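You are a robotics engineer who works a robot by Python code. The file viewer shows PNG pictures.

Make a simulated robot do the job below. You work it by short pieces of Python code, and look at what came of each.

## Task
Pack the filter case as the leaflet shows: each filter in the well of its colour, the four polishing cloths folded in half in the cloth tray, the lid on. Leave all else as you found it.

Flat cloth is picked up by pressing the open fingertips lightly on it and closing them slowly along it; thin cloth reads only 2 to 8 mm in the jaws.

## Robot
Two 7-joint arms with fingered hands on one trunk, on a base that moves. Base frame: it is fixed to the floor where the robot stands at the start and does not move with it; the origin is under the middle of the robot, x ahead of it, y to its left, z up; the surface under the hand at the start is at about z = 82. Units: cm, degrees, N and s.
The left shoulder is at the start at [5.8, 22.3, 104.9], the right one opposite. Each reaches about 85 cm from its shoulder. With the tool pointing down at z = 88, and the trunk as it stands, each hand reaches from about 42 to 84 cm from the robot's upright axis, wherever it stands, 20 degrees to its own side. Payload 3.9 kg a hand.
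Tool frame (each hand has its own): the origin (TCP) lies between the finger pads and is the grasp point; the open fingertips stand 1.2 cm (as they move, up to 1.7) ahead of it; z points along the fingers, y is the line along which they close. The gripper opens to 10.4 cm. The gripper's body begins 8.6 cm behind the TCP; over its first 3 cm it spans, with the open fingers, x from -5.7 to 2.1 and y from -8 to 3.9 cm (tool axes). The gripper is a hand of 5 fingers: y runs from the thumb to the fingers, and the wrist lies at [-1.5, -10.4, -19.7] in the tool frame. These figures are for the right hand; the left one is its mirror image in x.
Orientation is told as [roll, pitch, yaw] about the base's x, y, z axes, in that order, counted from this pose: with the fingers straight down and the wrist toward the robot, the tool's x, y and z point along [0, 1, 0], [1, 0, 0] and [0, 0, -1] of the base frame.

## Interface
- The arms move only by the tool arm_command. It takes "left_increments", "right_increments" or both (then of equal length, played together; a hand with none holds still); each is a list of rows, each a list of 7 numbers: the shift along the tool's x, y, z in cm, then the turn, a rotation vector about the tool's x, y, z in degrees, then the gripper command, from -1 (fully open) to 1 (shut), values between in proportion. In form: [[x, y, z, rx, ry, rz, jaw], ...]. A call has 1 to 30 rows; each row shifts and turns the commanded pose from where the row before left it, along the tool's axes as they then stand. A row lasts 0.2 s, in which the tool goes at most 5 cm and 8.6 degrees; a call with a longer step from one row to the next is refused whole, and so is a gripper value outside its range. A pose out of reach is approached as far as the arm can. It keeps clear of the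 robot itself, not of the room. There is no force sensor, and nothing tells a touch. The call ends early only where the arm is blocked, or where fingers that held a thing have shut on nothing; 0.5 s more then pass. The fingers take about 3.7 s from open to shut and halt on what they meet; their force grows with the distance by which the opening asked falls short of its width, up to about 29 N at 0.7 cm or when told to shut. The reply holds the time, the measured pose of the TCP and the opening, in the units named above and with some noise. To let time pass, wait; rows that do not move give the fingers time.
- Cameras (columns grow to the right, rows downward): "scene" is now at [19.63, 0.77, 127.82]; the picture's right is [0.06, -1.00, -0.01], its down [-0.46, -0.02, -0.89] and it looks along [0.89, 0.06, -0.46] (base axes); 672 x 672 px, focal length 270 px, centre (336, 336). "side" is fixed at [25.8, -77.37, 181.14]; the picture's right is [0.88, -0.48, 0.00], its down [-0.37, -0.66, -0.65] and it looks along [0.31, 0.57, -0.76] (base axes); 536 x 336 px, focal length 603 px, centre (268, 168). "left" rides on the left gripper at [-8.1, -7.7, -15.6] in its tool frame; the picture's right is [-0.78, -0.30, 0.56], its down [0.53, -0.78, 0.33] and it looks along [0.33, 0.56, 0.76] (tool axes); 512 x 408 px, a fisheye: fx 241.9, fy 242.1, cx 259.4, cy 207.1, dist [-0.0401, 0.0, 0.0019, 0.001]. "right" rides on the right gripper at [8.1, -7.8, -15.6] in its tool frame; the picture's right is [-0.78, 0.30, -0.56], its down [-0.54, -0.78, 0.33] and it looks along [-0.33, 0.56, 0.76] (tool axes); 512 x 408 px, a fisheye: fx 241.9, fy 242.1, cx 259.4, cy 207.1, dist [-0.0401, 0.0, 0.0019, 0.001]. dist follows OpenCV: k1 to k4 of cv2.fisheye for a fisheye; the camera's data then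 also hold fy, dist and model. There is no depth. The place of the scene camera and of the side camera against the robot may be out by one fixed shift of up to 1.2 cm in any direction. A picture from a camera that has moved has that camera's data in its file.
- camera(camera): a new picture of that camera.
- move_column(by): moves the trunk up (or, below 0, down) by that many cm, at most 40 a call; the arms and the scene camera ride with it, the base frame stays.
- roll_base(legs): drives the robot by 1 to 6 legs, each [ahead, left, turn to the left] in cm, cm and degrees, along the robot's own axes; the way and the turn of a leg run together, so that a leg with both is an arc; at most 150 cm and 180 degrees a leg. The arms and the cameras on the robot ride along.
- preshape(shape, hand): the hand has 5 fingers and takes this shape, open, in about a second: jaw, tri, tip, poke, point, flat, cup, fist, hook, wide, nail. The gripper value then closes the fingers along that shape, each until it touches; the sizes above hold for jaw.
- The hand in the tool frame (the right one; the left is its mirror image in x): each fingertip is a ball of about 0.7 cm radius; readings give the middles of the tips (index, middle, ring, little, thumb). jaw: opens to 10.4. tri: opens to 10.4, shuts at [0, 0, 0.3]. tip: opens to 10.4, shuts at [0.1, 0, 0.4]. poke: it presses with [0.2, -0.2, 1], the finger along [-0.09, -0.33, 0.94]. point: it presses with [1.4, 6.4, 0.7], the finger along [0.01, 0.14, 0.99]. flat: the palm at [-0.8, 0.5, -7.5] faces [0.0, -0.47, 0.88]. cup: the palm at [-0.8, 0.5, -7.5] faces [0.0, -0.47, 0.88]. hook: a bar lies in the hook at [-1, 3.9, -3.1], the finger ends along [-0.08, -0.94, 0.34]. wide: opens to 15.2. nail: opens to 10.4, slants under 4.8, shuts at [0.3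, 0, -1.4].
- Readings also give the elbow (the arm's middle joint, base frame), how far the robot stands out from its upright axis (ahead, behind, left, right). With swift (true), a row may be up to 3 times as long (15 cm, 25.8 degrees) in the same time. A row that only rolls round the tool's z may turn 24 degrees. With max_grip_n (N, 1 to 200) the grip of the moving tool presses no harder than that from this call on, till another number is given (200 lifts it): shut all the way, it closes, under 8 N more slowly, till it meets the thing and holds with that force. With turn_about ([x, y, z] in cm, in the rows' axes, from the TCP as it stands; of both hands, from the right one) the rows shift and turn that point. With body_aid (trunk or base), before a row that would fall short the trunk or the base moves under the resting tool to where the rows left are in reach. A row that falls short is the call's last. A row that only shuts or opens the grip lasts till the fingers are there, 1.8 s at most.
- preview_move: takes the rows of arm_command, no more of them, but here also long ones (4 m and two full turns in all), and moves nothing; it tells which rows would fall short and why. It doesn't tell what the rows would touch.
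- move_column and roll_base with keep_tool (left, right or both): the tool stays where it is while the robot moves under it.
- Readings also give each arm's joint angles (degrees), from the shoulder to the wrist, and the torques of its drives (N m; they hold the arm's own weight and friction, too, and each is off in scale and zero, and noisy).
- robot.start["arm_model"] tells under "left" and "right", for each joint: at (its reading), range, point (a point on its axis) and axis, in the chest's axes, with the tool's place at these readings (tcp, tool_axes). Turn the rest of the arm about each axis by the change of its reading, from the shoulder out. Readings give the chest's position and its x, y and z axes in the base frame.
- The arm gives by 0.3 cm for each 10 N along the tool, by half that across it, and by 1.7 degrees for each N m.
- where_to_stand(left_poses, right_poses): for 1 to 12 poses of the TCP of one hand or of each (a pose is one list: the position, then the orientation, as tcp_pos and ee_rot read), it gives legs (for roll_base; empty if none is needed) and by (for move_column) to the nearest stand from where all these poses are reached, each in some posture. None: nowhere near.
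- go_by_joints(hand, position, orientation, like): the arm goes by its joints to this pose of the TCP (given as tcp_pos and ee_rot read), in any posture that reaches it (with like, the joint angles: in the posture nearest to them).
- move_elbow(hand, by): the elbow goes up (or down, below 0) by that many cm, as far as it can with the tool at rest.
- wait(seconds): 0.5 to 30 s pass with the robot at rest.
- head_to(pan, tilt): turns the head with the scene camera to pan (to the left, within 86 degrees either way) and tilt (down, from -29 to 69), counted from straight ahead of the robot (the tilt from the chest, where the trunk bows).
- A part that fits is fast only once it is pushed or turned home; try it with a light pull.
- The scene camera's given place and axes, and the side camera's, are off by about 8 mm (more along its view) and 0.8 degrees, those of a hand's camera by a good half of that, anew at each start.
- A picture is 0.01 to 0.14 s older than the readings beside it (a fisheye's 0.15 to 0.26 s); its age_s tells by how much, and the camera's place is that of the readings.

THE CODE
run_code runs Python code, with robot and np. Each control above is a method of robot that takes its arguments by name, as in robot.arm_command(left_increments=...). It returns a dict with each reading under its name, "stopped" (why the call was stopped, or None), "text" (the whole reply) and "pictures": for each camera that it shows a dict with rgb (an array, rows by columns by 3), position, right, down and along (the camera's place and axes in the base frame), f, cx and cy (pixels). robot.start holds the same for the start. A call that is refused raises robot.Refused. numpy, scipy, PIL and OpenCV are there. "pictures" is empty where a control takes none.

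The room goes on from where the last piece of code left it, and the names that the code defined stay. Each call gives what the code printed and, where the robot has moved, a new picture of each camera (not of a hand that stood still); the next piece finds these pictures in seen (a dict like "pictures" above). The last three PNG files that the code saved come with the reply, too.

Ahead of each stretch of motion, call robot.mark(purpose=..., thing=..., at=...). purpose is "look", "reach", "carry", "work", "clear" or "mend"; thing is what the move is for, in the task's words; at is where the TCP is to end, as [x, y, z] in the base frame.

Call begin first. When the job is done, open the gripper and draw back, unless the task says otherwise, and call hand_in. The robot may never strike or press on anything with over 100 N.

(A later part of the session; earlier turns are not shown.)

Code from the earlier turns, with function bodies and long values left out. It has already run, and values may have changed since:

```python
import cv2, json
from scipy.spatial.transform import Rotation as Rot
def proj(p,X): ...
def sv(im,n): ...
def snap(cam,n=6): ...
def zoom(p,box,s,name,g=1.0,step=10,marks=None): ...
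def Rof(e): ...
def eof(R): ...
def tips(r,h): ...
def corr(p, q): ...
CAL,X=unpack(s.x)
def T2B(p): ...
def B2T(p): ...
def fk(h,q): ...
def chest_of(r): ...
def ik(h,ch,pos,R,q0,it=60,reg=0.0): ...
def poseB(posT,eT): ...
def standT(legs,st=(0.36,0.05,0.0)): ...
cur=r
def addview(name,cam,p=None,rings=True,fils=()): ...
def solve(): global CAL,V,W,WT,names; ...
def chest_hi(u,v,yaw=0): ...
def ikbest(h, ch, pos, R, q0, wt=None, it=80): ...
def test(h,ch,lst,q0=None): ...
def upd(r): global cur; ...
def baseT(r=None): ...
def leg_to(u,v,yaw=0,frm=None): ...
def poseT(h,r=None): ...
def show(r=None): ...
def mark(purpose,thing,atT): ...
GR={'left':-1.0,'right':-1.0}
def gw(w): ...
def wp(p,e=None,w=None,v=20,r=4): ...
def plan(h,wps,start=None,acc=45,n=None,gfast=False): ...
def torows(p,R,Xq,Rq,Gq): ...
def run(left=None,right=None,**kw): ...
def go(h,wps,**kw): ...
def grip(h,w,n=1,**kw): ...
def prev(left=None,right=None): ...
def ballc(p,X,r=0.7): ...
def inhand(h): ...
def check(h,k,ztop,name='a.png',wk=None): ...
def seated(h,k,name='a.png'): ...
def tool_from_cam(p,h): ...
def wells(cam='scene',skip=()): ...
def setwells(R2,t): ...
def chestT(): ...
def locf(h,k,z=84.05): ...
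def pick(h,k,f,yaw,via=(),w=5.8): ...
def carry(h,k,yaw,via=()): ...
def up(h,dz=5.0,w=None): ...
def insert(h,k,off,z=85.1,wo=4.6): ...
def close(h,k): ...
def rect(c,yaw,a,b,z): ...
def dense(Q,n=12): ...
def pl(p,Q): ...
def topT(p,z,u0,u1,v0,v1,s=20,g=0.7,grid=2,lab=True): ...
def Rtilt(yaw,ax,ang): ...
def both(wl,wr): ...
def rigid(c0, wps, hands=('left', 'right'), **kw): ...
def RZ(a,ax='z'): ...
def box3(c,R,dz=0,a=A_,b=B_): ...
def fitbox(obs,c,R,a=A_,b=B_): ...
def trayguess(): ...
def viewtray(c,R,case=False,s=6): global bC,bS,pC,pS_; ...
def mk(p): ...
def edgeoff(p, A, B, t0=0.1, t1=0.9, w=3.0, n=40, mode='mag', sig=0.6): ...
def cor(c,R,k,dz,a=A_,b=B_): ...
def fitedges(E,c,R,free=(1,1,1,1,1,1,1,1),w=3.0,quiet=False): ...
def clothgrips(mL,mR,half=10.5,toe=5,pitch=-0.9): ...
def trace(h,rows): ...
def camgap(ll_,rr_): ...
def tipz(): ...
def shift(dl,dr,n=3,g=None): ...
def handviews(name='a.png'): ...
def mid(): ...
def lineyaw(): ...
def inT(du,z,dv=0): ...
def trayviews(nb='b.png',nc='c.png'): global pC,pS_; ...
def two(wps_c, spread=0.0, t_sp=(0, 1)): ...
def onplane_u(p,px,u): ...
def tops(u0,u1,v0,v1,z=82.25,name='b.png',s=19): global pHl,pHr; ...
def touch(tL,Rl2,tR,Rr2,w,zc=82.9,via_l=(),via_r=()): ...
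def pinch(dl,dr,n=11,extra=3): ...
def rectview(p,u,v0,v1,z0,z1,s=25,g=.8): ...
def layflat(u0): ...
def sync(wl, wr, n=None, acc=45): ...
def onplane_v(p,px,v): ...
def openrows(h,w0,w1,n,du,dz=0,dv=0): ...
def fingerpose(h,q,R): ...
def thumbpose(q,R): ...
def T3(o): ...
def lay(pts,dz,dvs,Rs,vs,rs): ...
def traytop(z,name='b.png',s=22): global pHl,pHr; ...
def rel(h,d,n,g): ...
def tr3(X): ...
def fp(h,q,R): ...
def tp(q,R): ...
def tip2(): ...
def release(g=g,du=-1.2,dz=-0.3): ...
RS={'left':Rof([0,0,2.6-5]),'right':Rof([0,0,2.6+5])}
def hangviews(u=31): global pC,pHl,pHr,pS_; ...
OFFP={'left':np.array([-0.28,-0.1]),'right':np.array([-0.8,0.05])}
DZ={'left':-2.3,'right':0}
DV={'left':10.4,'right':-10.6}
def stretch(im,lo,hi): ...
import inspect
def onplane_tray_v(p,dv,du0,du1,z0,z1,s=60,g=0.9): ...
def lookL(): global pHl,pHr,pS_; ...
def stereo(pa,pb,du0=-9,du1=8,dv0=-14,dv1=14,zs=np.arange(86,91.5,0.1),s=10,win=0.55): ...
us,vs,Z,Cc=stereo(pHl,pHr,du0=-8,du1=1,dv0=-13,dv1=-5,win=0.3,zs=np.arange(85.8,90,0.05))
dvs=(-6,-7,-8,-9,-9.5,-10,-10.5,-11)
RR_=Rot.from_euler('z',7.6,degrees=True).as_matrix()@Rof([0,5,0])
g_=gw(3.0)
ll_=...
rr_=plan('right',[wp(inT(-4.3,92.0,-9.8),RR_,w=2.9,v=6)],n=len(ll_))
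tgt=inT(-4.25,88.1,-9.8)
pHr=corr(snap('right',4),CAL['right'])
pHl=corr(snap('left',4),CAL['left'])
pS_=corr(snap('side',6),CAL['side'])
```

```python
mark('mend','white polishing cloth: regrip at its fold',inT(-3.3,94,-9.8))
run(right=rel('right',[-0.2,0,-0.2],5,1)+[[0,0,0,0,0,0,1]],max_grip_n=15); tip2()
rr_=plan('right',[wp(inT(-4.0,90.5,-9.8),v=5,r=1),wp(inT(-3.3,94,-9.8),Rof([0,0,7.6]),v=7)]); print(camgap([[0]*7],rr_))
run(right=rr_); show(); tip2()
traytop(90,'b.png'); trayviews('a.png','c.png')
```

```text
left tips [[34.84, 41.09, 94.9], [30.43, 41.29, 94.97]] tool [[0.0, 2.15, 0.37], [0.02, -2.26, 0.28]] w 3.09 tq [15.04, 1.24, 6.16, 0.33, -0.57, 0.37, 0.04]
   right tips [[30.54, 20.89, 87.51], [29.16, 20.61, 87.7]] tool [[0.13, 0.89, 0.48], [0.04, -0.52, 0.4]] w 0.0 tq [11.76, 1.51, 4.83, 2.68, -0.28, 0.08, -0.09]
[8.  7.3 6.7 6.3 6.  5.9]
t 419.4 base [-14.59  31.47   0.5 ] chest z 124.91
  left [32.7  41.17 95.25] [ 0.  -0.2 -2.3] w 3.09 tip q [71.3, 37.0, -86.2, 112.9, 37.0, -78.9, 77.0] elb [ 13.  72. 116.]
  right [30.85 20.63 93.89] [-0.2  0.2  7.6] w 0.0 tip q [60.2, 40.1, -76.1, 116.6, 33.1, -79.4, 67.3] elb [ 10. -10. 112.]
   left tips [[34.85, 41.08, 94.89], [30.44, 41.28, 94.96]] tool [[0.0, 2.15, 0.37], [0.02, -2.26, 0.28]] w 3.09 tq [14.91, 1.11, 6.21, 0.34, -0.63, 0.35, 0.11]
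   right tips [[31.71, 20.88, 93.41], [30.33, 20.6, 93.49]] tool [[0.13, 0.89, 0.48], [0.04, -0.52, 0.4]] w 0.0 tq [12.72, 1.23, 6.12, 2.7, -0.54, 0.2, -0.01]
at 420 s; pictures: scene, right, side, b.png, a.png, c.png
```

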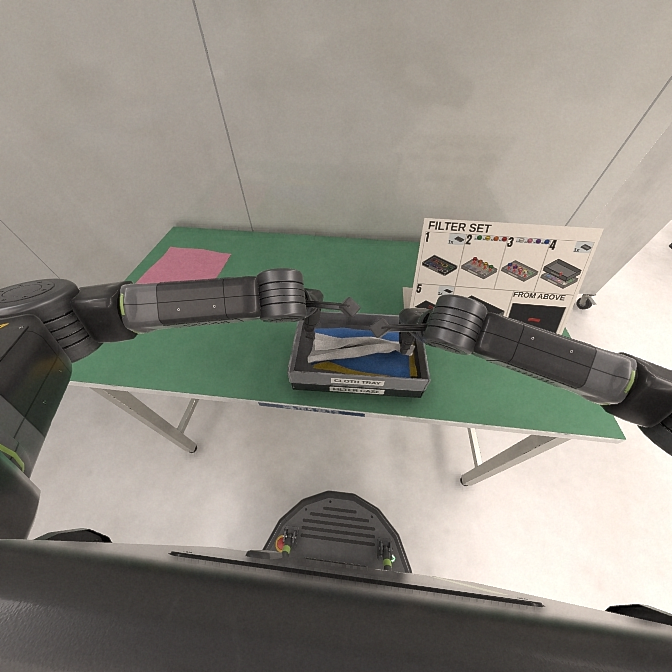

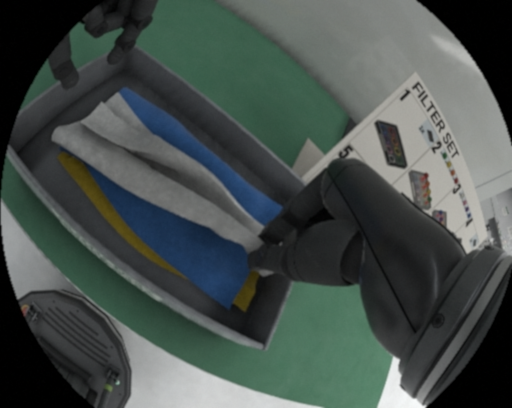

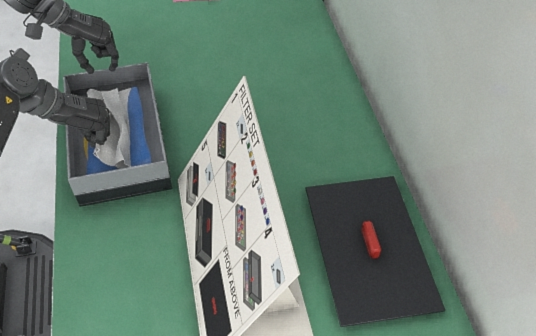

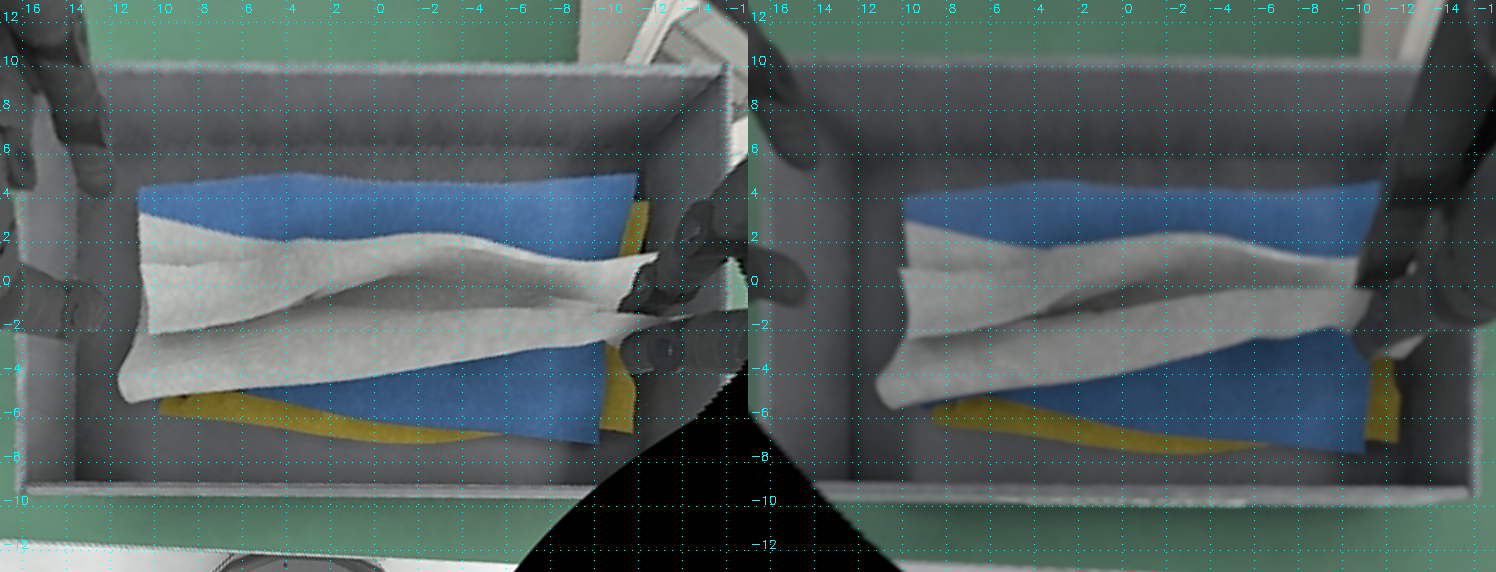

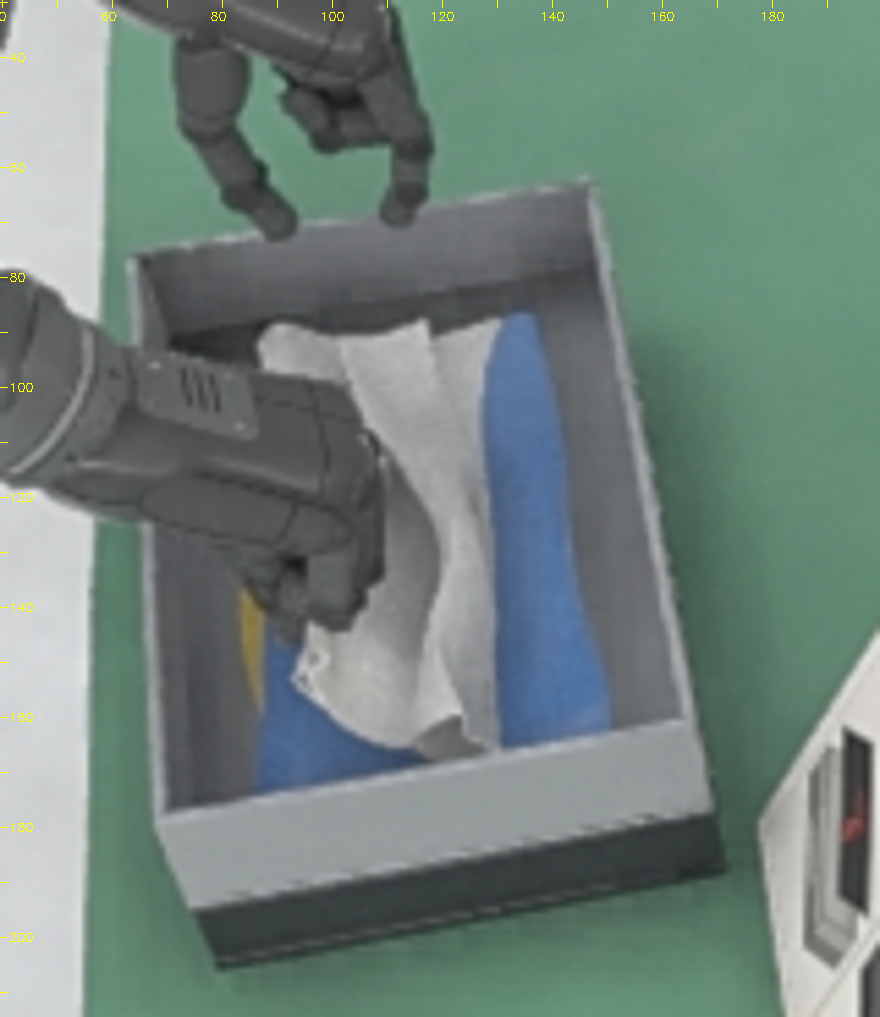

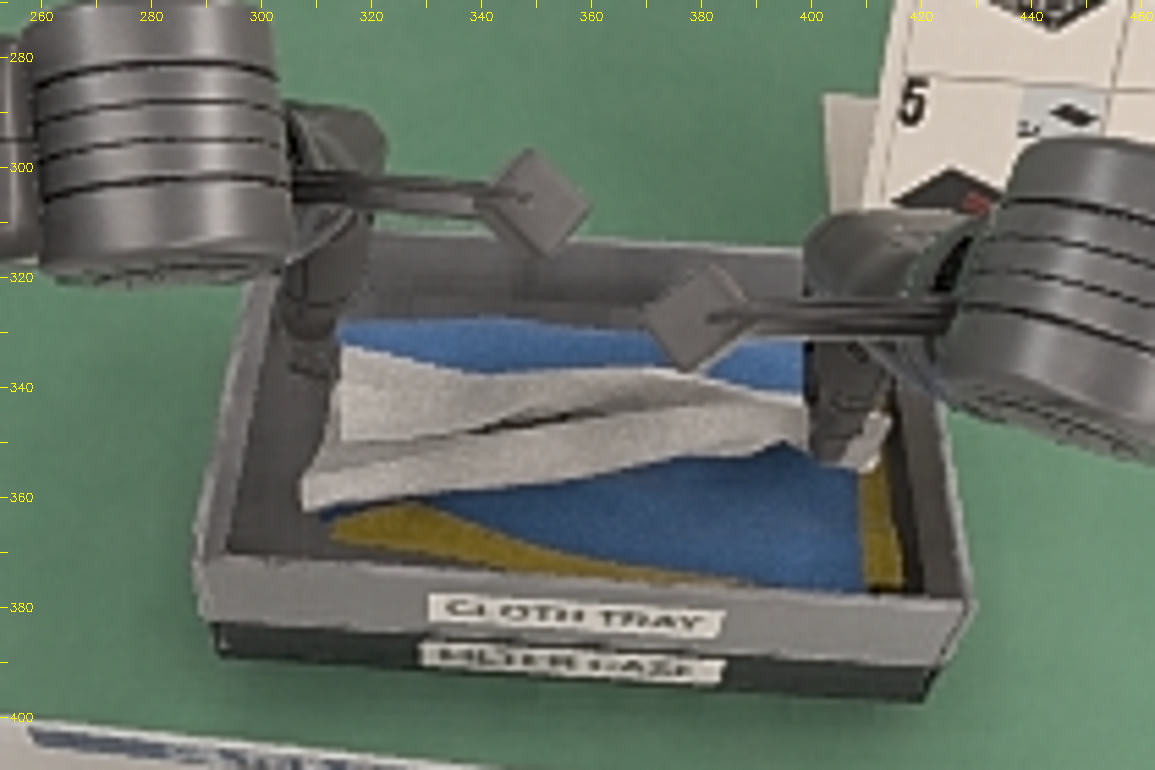

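```python
def hmap(du0,du1,dv0,dv1,dvs,z0=86,z1=95,win=0.35,step=0.5,new=True):
    global pHl,pHr
    if new: pHr=corr(snap('right',12),CAL['right']); pHl=corr(snap('left',12),CAL['left'])
    us,vs,Z,Cc=stereo(pHl,pHr,du0=du0,du1=du1,dv0=dv0,dv1=dv1,win=win,zs=np.arange(z0,z1,0.1))
    print('     ',' '.join('%5.1f '%v for v in dvs))
    for du in np.arange(du1-step,du0,-step):
        r_=int((du1-du)*10); print('%5.1f'%du,' '.join(('%5.1f '%Z[r_,int((dv1-v)*10)] if Cc[r_,int((dv1-v)*10)]>.72 else '   .  ') for v in dvs))
    im=cv2.applyColorMap(np.clip((Z-z0)/(z1-z0)*255,0,255).astype(np.uint8),cv2.COLORMAP_JET)[...,::-1].copy(); im[Cc<.55]=0
    return cv2.resize(im,None,fx=4,fy=4,interpolation=cv2.INTER_NEAREST)
sv(hmap(-8,5,-12,14,(12,11.5,11,10,9,8,7,6,4,2,0,-3,-6)),'a.png')
sv(np.hstack([zoom(pHr,(40,80,180,220),5.5,None,0.8),zoom(pHl,(255,190,395,330),5.5,None,0.8)]),'b.png')
```

```text
12.0   11.5   11.0   10.0    9.0    8.0    7.0    6.0    4.0    2.0    0.0   -3.0   -6.0 
  4.5  87.4   87.4   87.2   88.0   88.3   88.0   87.6   88.0   87.9   88.0   88.4     .      .  
  4.0  87.3   87.2   87.2   88.1   88.5   88.3   88.2   88.0   88.0   89.5     .      .      .  
  3.5  87.3   87.2   87.3   88.2   88.5   88.4   88.4   88.3   88.1   88.7     .      .      .  
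  3.0  87.5     .    87.3   87.7   88.9   87.7   88.4   88.4   88.1   89.1   89.7   89.9   93.5 
  2.5    .      .      .    87.9   87.9   87.8   87.5   87.6   88.2   89.1   89.9   90.1   90.0 
  2.0  88.2   94.8   94.8   88.1   88.2   87.9   87.6   87.6   88.4   89.2   89.9   90.1   90.5 
  1.5  88.2   88.2   88.1   88.1   88.1   87.8   87.7     .    88.5   89.4   89.9   90.5   90.7 
  1.0  87.9   88.1   88.0   88.0   87.8   87.8   87.8     .    88.7   89.5   89.0   89.3   90.7 
  0.5  87.5   87.8   87.9   88.0   87.8   87.8   88.0   88.2   88.8   88.8   89.0   90.0   91.0 
  0.0  87.4   87.5   87.8   88.1   88.0   88.0   88.2   88.5   89.0   88.7   89.3   91.0   91.3 
 -0.5  87.4   87.5   94.6   88.3   88.3   88.3   88.5   88.8   89.1   88.8     .    91.7   92.0 
 -1.0  87.5   87.5     .    88.5   88.6   88.6   88.8   88.9   89.1   89.1   90.4   92.3   92.6 
 -1.5  87.7   87.6     .    88.6   88.7   88.6   88.7   88.9   89.2   89.5   90.4   92.8   93.2 
 -2.0  87.9   87.8     .    88.6   88.8   88.6   88.7   88.5   89.7   89.8     .    93.0   93.4 
 -2.5  88.0   87.9     .    92.9   93.1   88.9     .      .      .      .      .    93.0   93.6 
 -3.0  88.2   88.1   92.2   92.5   89.4   89.4     .      .      .      .    90.8   93.1   92.5 
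 -3.5  88.4   88.3     .      .    89.5   89.7   90.2   90.3     .    89.8   90.6   91.6   92.5 
 -4.0  88.6   88.5   88.7   88.2   88.5   89.0   89.2   89.3   89.8   90.1   90.7   91.6   92.5 
 -4.5  88.4   88.2   88.3   88.5   88.6   89.0   89.2   89.3   89.8   90.1   90.6   91.7   86.4 
 -5.0  88.1   88.1   88.2   88.4   88.6   89.0   89.1   89.2   89.9   90.2   90.9   86.8   86.5 
 -5.5  88.3   88.2   94.6   86.2   86.2   86.1   86.2   86.3   86.2   86.1     .      .    86.7 
 -6.0  88.6   86.0   94.6   86.6   86.5   86.2   86.2   86.5   86.1   86.1     .      .    86.7 
 -6.5    .      .    86.1   87.5   90.2     .      .      .    86.1   86.3   86.2   86.0   86.4 
 -7.0    .    86.4   87.0   87.8   90.2     .      .    94.7   86.6   86.4   86.2   86.0   86.1 
 -7.5    .      .      .      .    88.0   87.9   90.6     .    86.8   86.0   86.0     .    86.0
at 420 s; pictures: a.png, b.png
```

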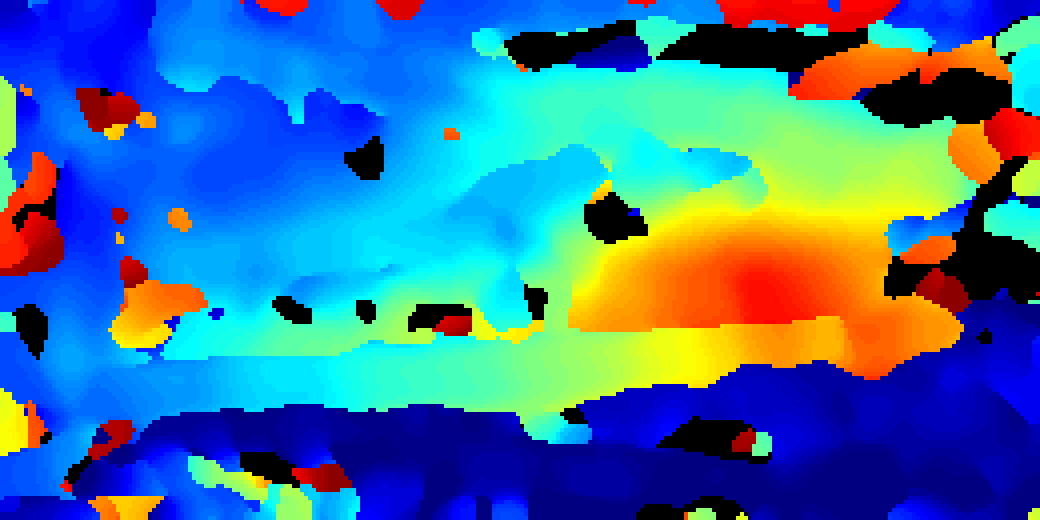

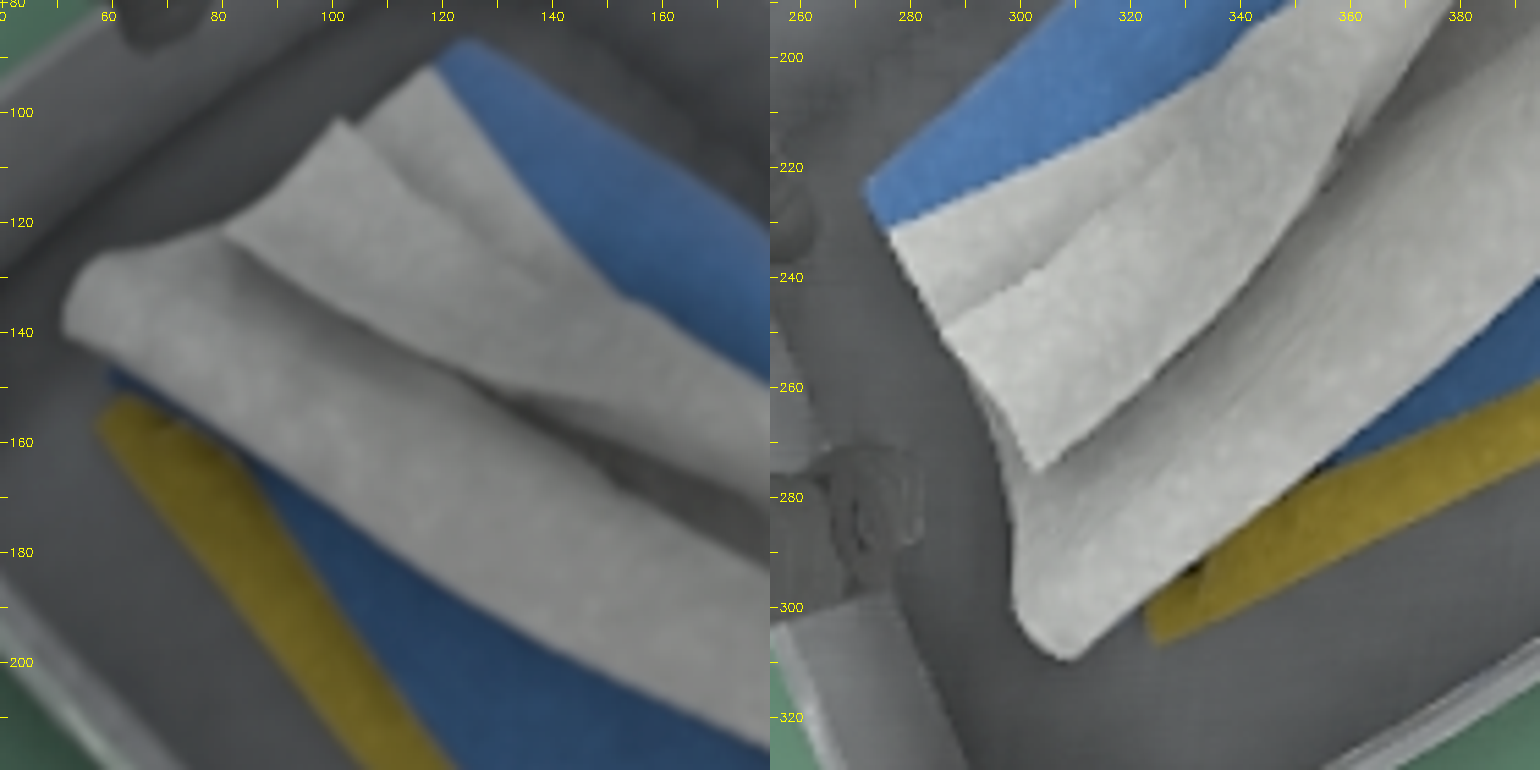

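```python
RL_=Rot.from_euler('z',-2.4,degrees=True).as_matrix()@Rof([0,4,0])
m=sync([wp(inT(-3.4,93.0,10.8),RL_,w=2.9,v=6)],[wp(inT(-1.5,99.0,-8.6),v=6)]); print(camgap(m['left'],m['right']))
mark('mend','white polishing cloth: regrip at its fold',inT(-3.4,93.0,10.8))
run(**m); show()
sv(hmap(-8,5,-8,14,(12,11.5,11,10,9,8,7,6,4,2,0,-3),z1=97),'a.png')
sv(np.hstack([zoom(pHr,(40,100,220,280),4.3,None,0.8),zoom(pHl,(235,150,415,330),4.3,None,0.8)]),'b.png')
pS_=corr(snap('side',4),CAL['side']); pC=corr(snap('scene',6),CAL['scene'])
sv(np.hstack([zoom(pS_,(55,50,165,180),6,None,0.8),zoom(pC,(285,280,435,410),6,None,0.8)]),'c.png')
```

```text
[5.4 5.  5.  5.4 6.2 6.8]
t 421.1 base [-14.59  31.47   0.5 ] chest z 124.96
  left [29.78 41.26 92.98] [-0.2  3.9 -2.4] w 3.02 tip q [68.7, 37.7, -86.8, 115.0, 38.1, -79.7, 78.0] elb [ 12.  72. 115.]
  right [32.56 21.99 99.01] [-0.2  0.2  7.6] w 0.0 tip q [66.4, 37.0, -73.3, 114.9, 39.9, -84.1, 65.3] elb [ 12.  -9. 114.]
       12.0   11.5   11.0   10.0    9.0    8.0    7.0    6.0    4.0    2.0    0.0   -3.0 
  4.5  86.7   87.0   87.2   87.3   87.2   87.1   86.8   87.2   87.1   88.5   88.9   89.1 
  4.0  86.1   86.9   87.2   87.5   87.3   87.3   87.1   86.8   87.5   88.7   89.1   89.3 
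  3.5  86.3   86.6   87.1   87.5   87.4   87.4   87.2   87.0   88.0   88.9   89.3   89.5 
  3.0  86.6   86.6   86.9   87.3   87.1   87.4   87.3   87.1   88.4   89.0   89.5   89.9 
  2.5  86.8   86.7   86.9   87.3   87.3   87.5   87.5   87.6   87.6   89.3   89.9     .  
  2.0  86.0   86.2   86.8   87.3   87.8   94.5     .      .    88.0   89.7   89.8     .  
  1.5  86.1   86.4   86.9   87.7   88.1     .      .      .    88.6   90.1   89.9     .  
  1.0  86.3   86.7     .    94.1     .      .      .      .    89.1   91.0   90.6     .  
  0.5  86.1     .      .    96.5     .    89.4     .      .    88.5   91.8   91.4   86.4 
  0.0  93.2   94.3   94.2   96.7     .    89.7   90.1   88.7   89.2   92.6   92.1   88.1 
 -0.5  93.7   94.6   93.6   86.7     .    89.2   88.6   89.1   89.8   93.4   92.7   89.5 
 -1.0    .    96.1   86.4   87.1     .      .    88.9   89.4   90.6   91.5   93.0   90.7 
 -1.5  89.3   96.3   91.7   87.5     .    95.1     .    90.0   91.3   92.1   93.6   92.9 
 -2.0  89.7   96.3   96.4   87.8   94.1   95.0     .      .    92.2   92.7   89.7   94.4 
 -2.5  89.8   90.6   95.6   88.1     .    88.4     .    86.2   91.8   93.4   90.7   86.6 
 -3.0  89.9   90.7   87.4   88.4     .    89.2     .      .    92.4   94.0   92.6   94.6 
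 -3.5  87.3   88.0   88.0   88.8   86.0   87.0   87.9     .    89.9   91.1   94.5   86.5 
 -4.0  87.6   88.3   88.5   89.0   87.1   87.9   88.7   89.1   91.1   93.3   95.3   86.5 
 -4.5    .    88.3   88.6   88.9   88.0   88.9   89.8   90.5   91.9   93.5   96.9   86.6 
 -5.0    .    88.3   88.5   88.3   89.0   89.4   90.2   90.8   92.4   93.7   96.9     .  
 -5.5    .      .    88.4   88.4   89.7   90.0   86.5   91.3   86.8   94.9   96.9     .  
 -6.0    .    96.0   86.1   86.9   90.2   86.2   86.5   86.4   86.4   86.3     .      .  
 -6.5    .    96.3   96.8   87.5   86.0   86.0   86.7     .    86.5   86.6   86.6     .  
 -7.0    .    86.1   96.9   88.4     .      .      .      .    86.6   86.6   86.9   87.2 
 -7.5    .      .      .      .      .      .      .      .      .    86.0   95.6   87.2
at 422 s; pictures: scene, right, left, side, a.png, b.png, c.png
```

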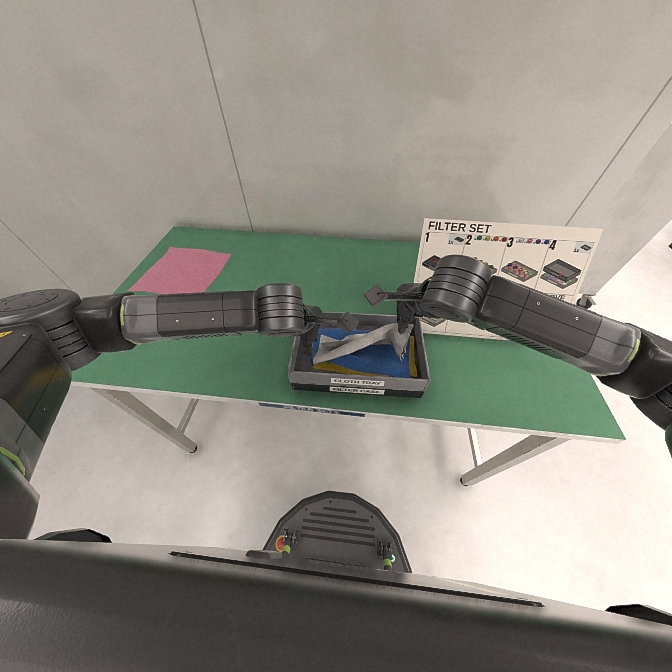

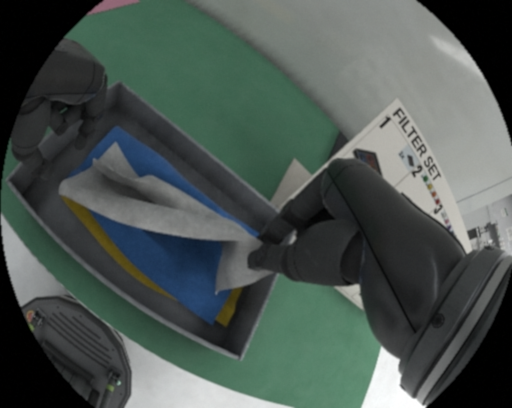

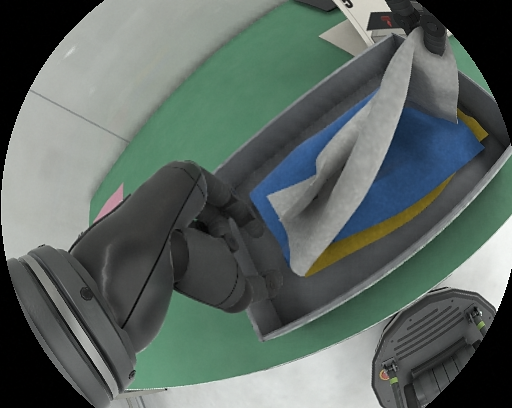

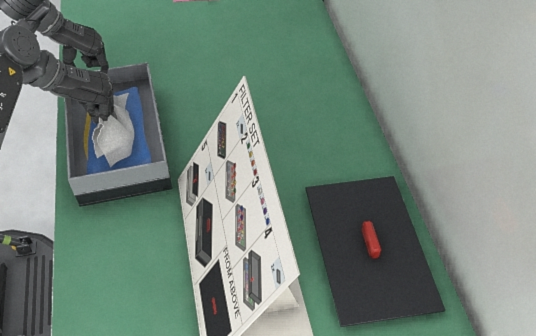

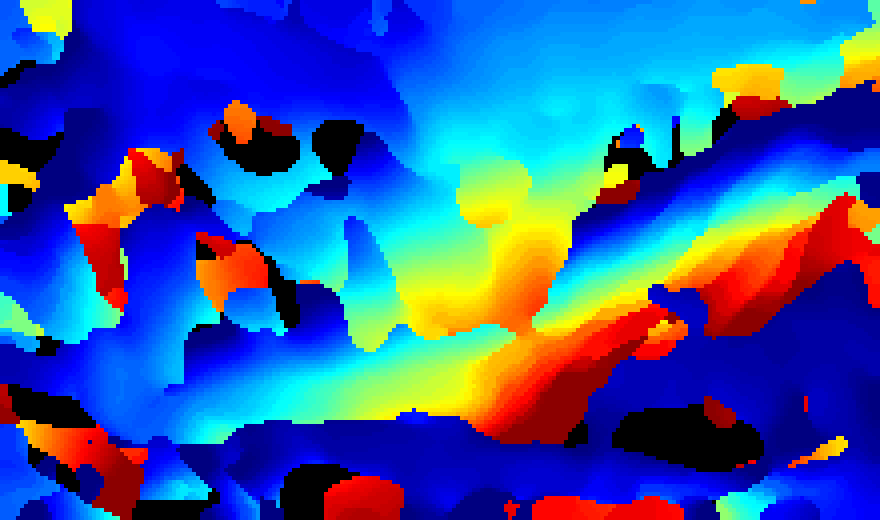

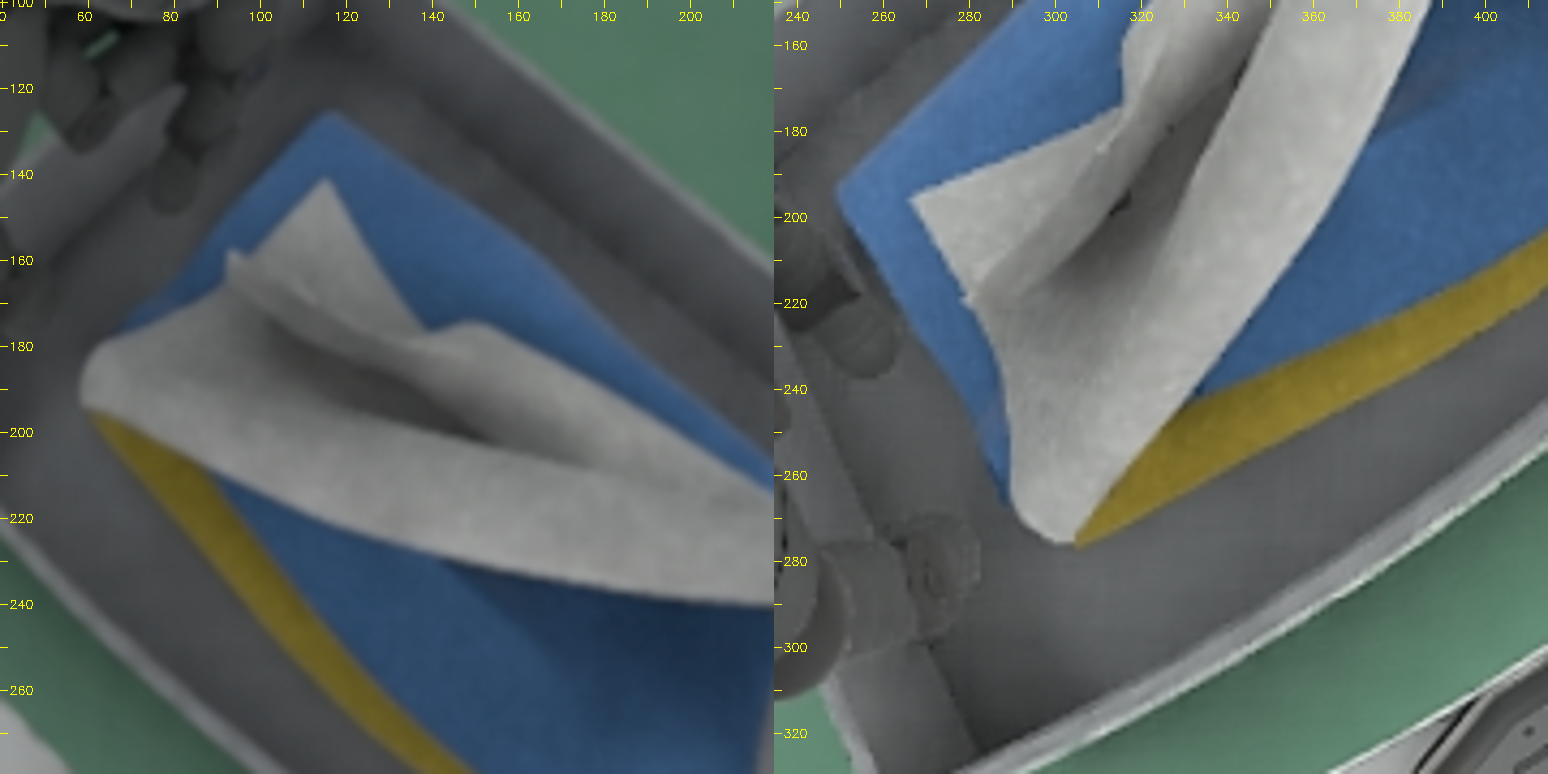

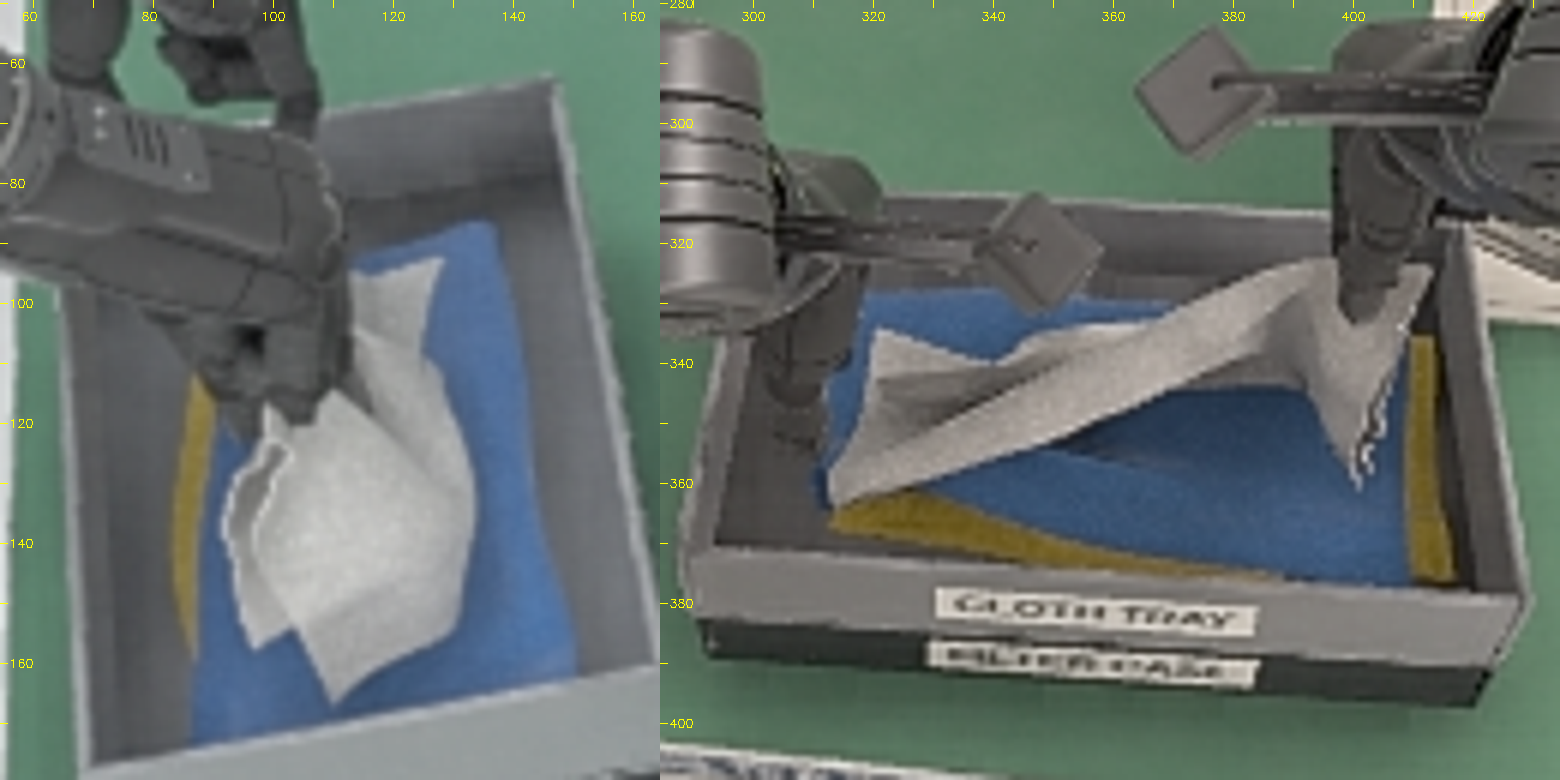

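```python
T3([(pHr,61,195),(pHl,303,275.5),(pC,313.5,363.5)])   # front lower end of the loop
T3([(pHr,64,179),(pHl,289.5,262),(pC,313,356.5)])   # rear upper end
T3([(pHr,90,209),(pHl,331.5,242.5),(pC,324,361)])
T3([(pHr,115.5,141),(pHl,266.5,196),(pC,320,334.5),(pS_,128,92.5)])
L=np.array([inT(-4.3,88.7,10.2),inT(-4.3,89.7,8),inT(-4.3,90.9,6),inT(-4.0,92.3,4),inT(-3.5,94,1)])
P=[inT(-6.3,89.1,7.7),inT(-2.5,88.8,7.7)]
ims=[]
for p,box,s in ((pHr,(45,150,165,250),6),(pHl,(260,200,380,300),6),(pC,(300,325,360,375),12)):
    ims.append(zoom(p,box,s,None,0.8,marks=[proj(p,T2B(L))]+[proj(p,T2B(q)) for q in P]))
sv(np.vstack([np.hstack(ims[:2]),np.hstack([ims[2],ims[2]*0])]),'a.png')
```

```text
[27.88 40.8  87.77] tray [-5.35 10.43 87.77] [[-1.2, -2.1], [-0.0, -1.2], [0.7, 0.8]]
[29.22 41.13 88.95] tray [-4.   10.7  88.95] [[0.3, -0.9], [-0.7, 0.8], [0.5, 0.3]]
[29.63 37.74 86.19] tray [-3.75  7.3  86.19] [[-2.5, -4.7], [-4.6, 1.3], [3.9, 2.0]]
[37.3  40.67 87.64] tray [ 4.05  9.87 87.64] [[-1.1, 0.3], [-0.3, 0.3], [0.5, -0.3], [0.3, 0.1]]
at 422 s; pictures: a.png
```

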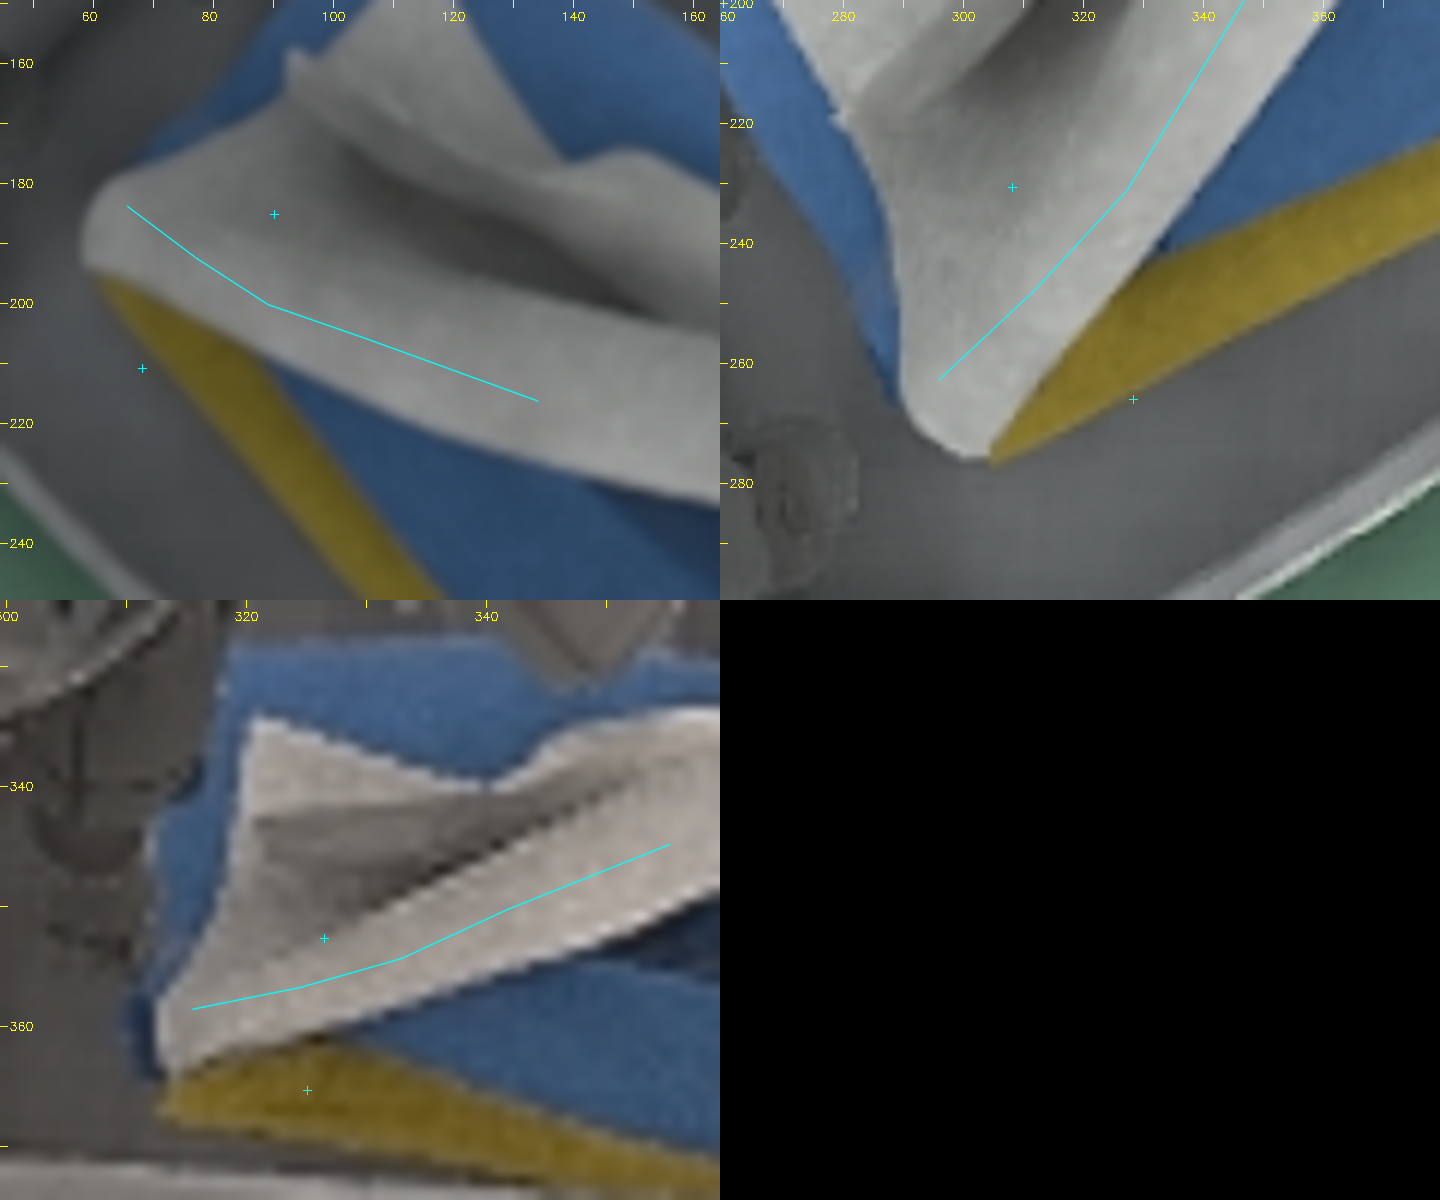

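```python
tgt=inT(-4.2,89.35,8.1); mark('mend','white polishing cloth: regrip at its fold',tgt)
ll_=plan('left',[wp(inT(-4.2,92.0,8.4),v=7,r=1.2),wp(tgt,v=5)]); print(camgap(ll_,[[0]*7]))
run(left=ll_); print(tr3(B2T(tips(cur,'left'))))
pHr=corr(snap('right',4),CAL['right']); pHl=corr(snap('left',4),CAL['left'])
sv(np.hstack([zoom(pHr,(30,120,170,260),5.5,None,0.7),zoom(pHl,(210,170,350,310),5.5,None,0.7)]),'b.png')
```

```text
[6.7 6.9 7.7 8.6 9.3]
[[-2.1   7.88 88.86]
 [-4.25  9.03 94.07]
 [-4.3  10.58 94.91]
 [-4.35 11.7  95.68]
 [-6.49  8.32 89.24]]
at 423 s; pictures: scene, left, side, b.png
```

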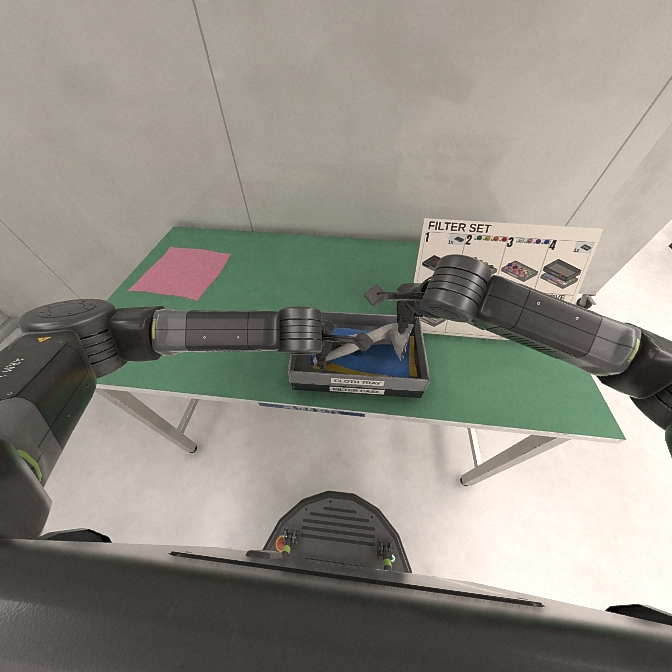

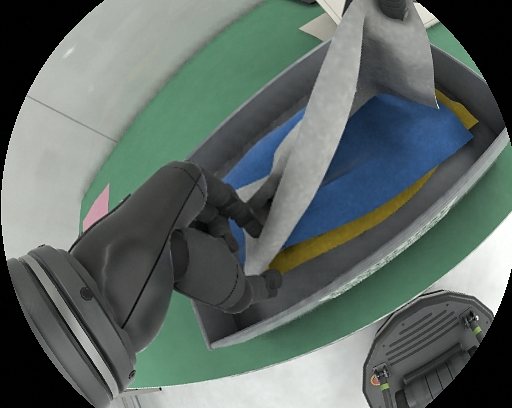

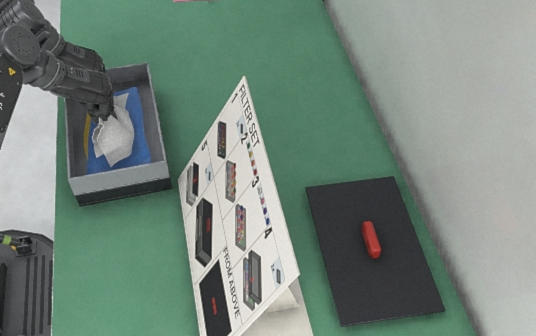

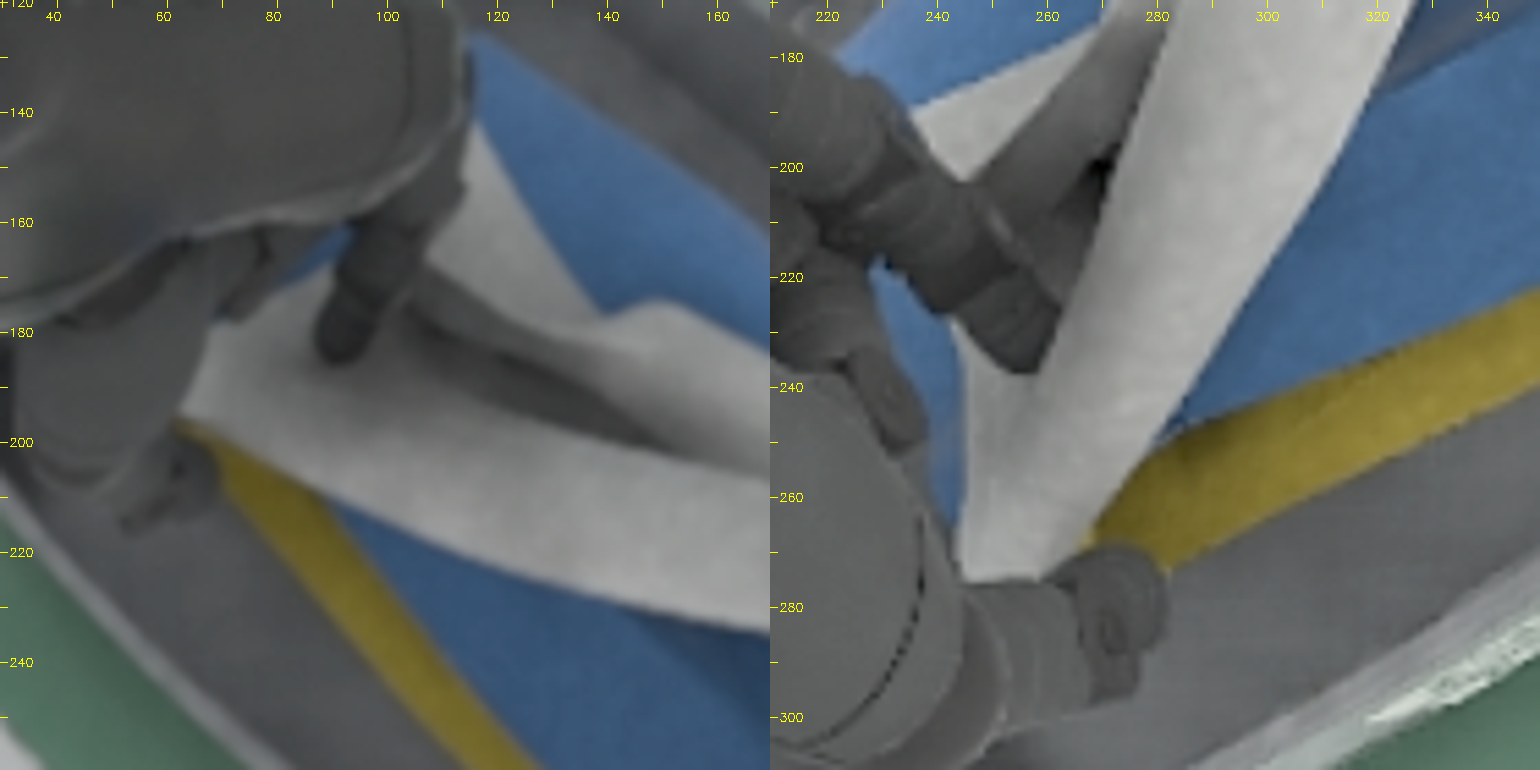

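```python
mark('mend','white polishing cloth: lift by its fold',inT(-3.2,93.3,9.3))
run(left=rel('left',[-0.1,0,-0.05],5,1)+[[0,0,0,0,0,0,1]],max_grip_n=15); tip2()
m=sync([wp(inT(-4.1,91,8.4),v=5,r=1),wp(inT(-3.2,93.3,9.0),Rof([0,0,-2.4]),v=6)],[wp(inT(-1.5,99.2,-9.0),v=5,r=1),wp(inT(-1.5,99.5,-9.3),v=6)]); print(camgap(m['left'],m['right']))
run(**m); show(); tip2()
handviews('a.png'); trayviews('b.png','c.png')
```

```text
left tips [[29.63, 38.28, 88.79], [28.18, 38.54, 89.08]] tool [[-0.22, 0.66, 0.46], [-0.02, -0.82, 0.27]] w 0.0 tq [14.51, 0.33, 5.88, 0.49, -0.49, 0.18, 0.03]
   right tips [[33.42, 22.18, 98.49], [32.04, 21.91, 98.57]] tool [[0.13, 0.89, 0.48], [0.04, -0.52, 0.4]] w 0.0 tq [13.92, 0.39, 6.44, 1.79, -0.61, 0.3, -0.11]
[8.9 8.2 7.7 7.3 7.1]
t 428.1 base [-14.59  31.47   0.5 ] chest z 124.95
  left [30.12 39.46 93.35] [ 0.4  0.4 -2.5] w 0.0 tip q [68.5, 34.7, -87.5, 115.3, 33.4, -81.8, 80.6] elb [ 13.  71. 115.]
  right [32.65 21.26 99.55] [-0.2  0.2  7.6] w 0.0 tip q [66.7, 38.1, -72.6, 115.3, 40.9, -84.0, 64.5] elb [ 12. -10. 115.]
   left tips [[30.77, 39.22, 92.88], [29.3, 39.48, 93.09]] tool [[-0.22, 0.66, 0.46], [-0.02, -0.82, 0.27]] w 0.0 tq [14.92, 1.02, 6.04, 0.12, -0.5, 0.43, -0.05]
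   right tips [[33.52, 21.5, 99.07], [32.13, 21.23, 99.15]] tool [[0.13, 0.89, 0.48], [0.04, -0.52, 0.4]] w 0.0 tq [13.97, 0.31, 6.42, 1.69, -0.61, 0.38, -0.07]
at 428 s; pictures: scene, right, left, side, a.png, b.png, c.png
```

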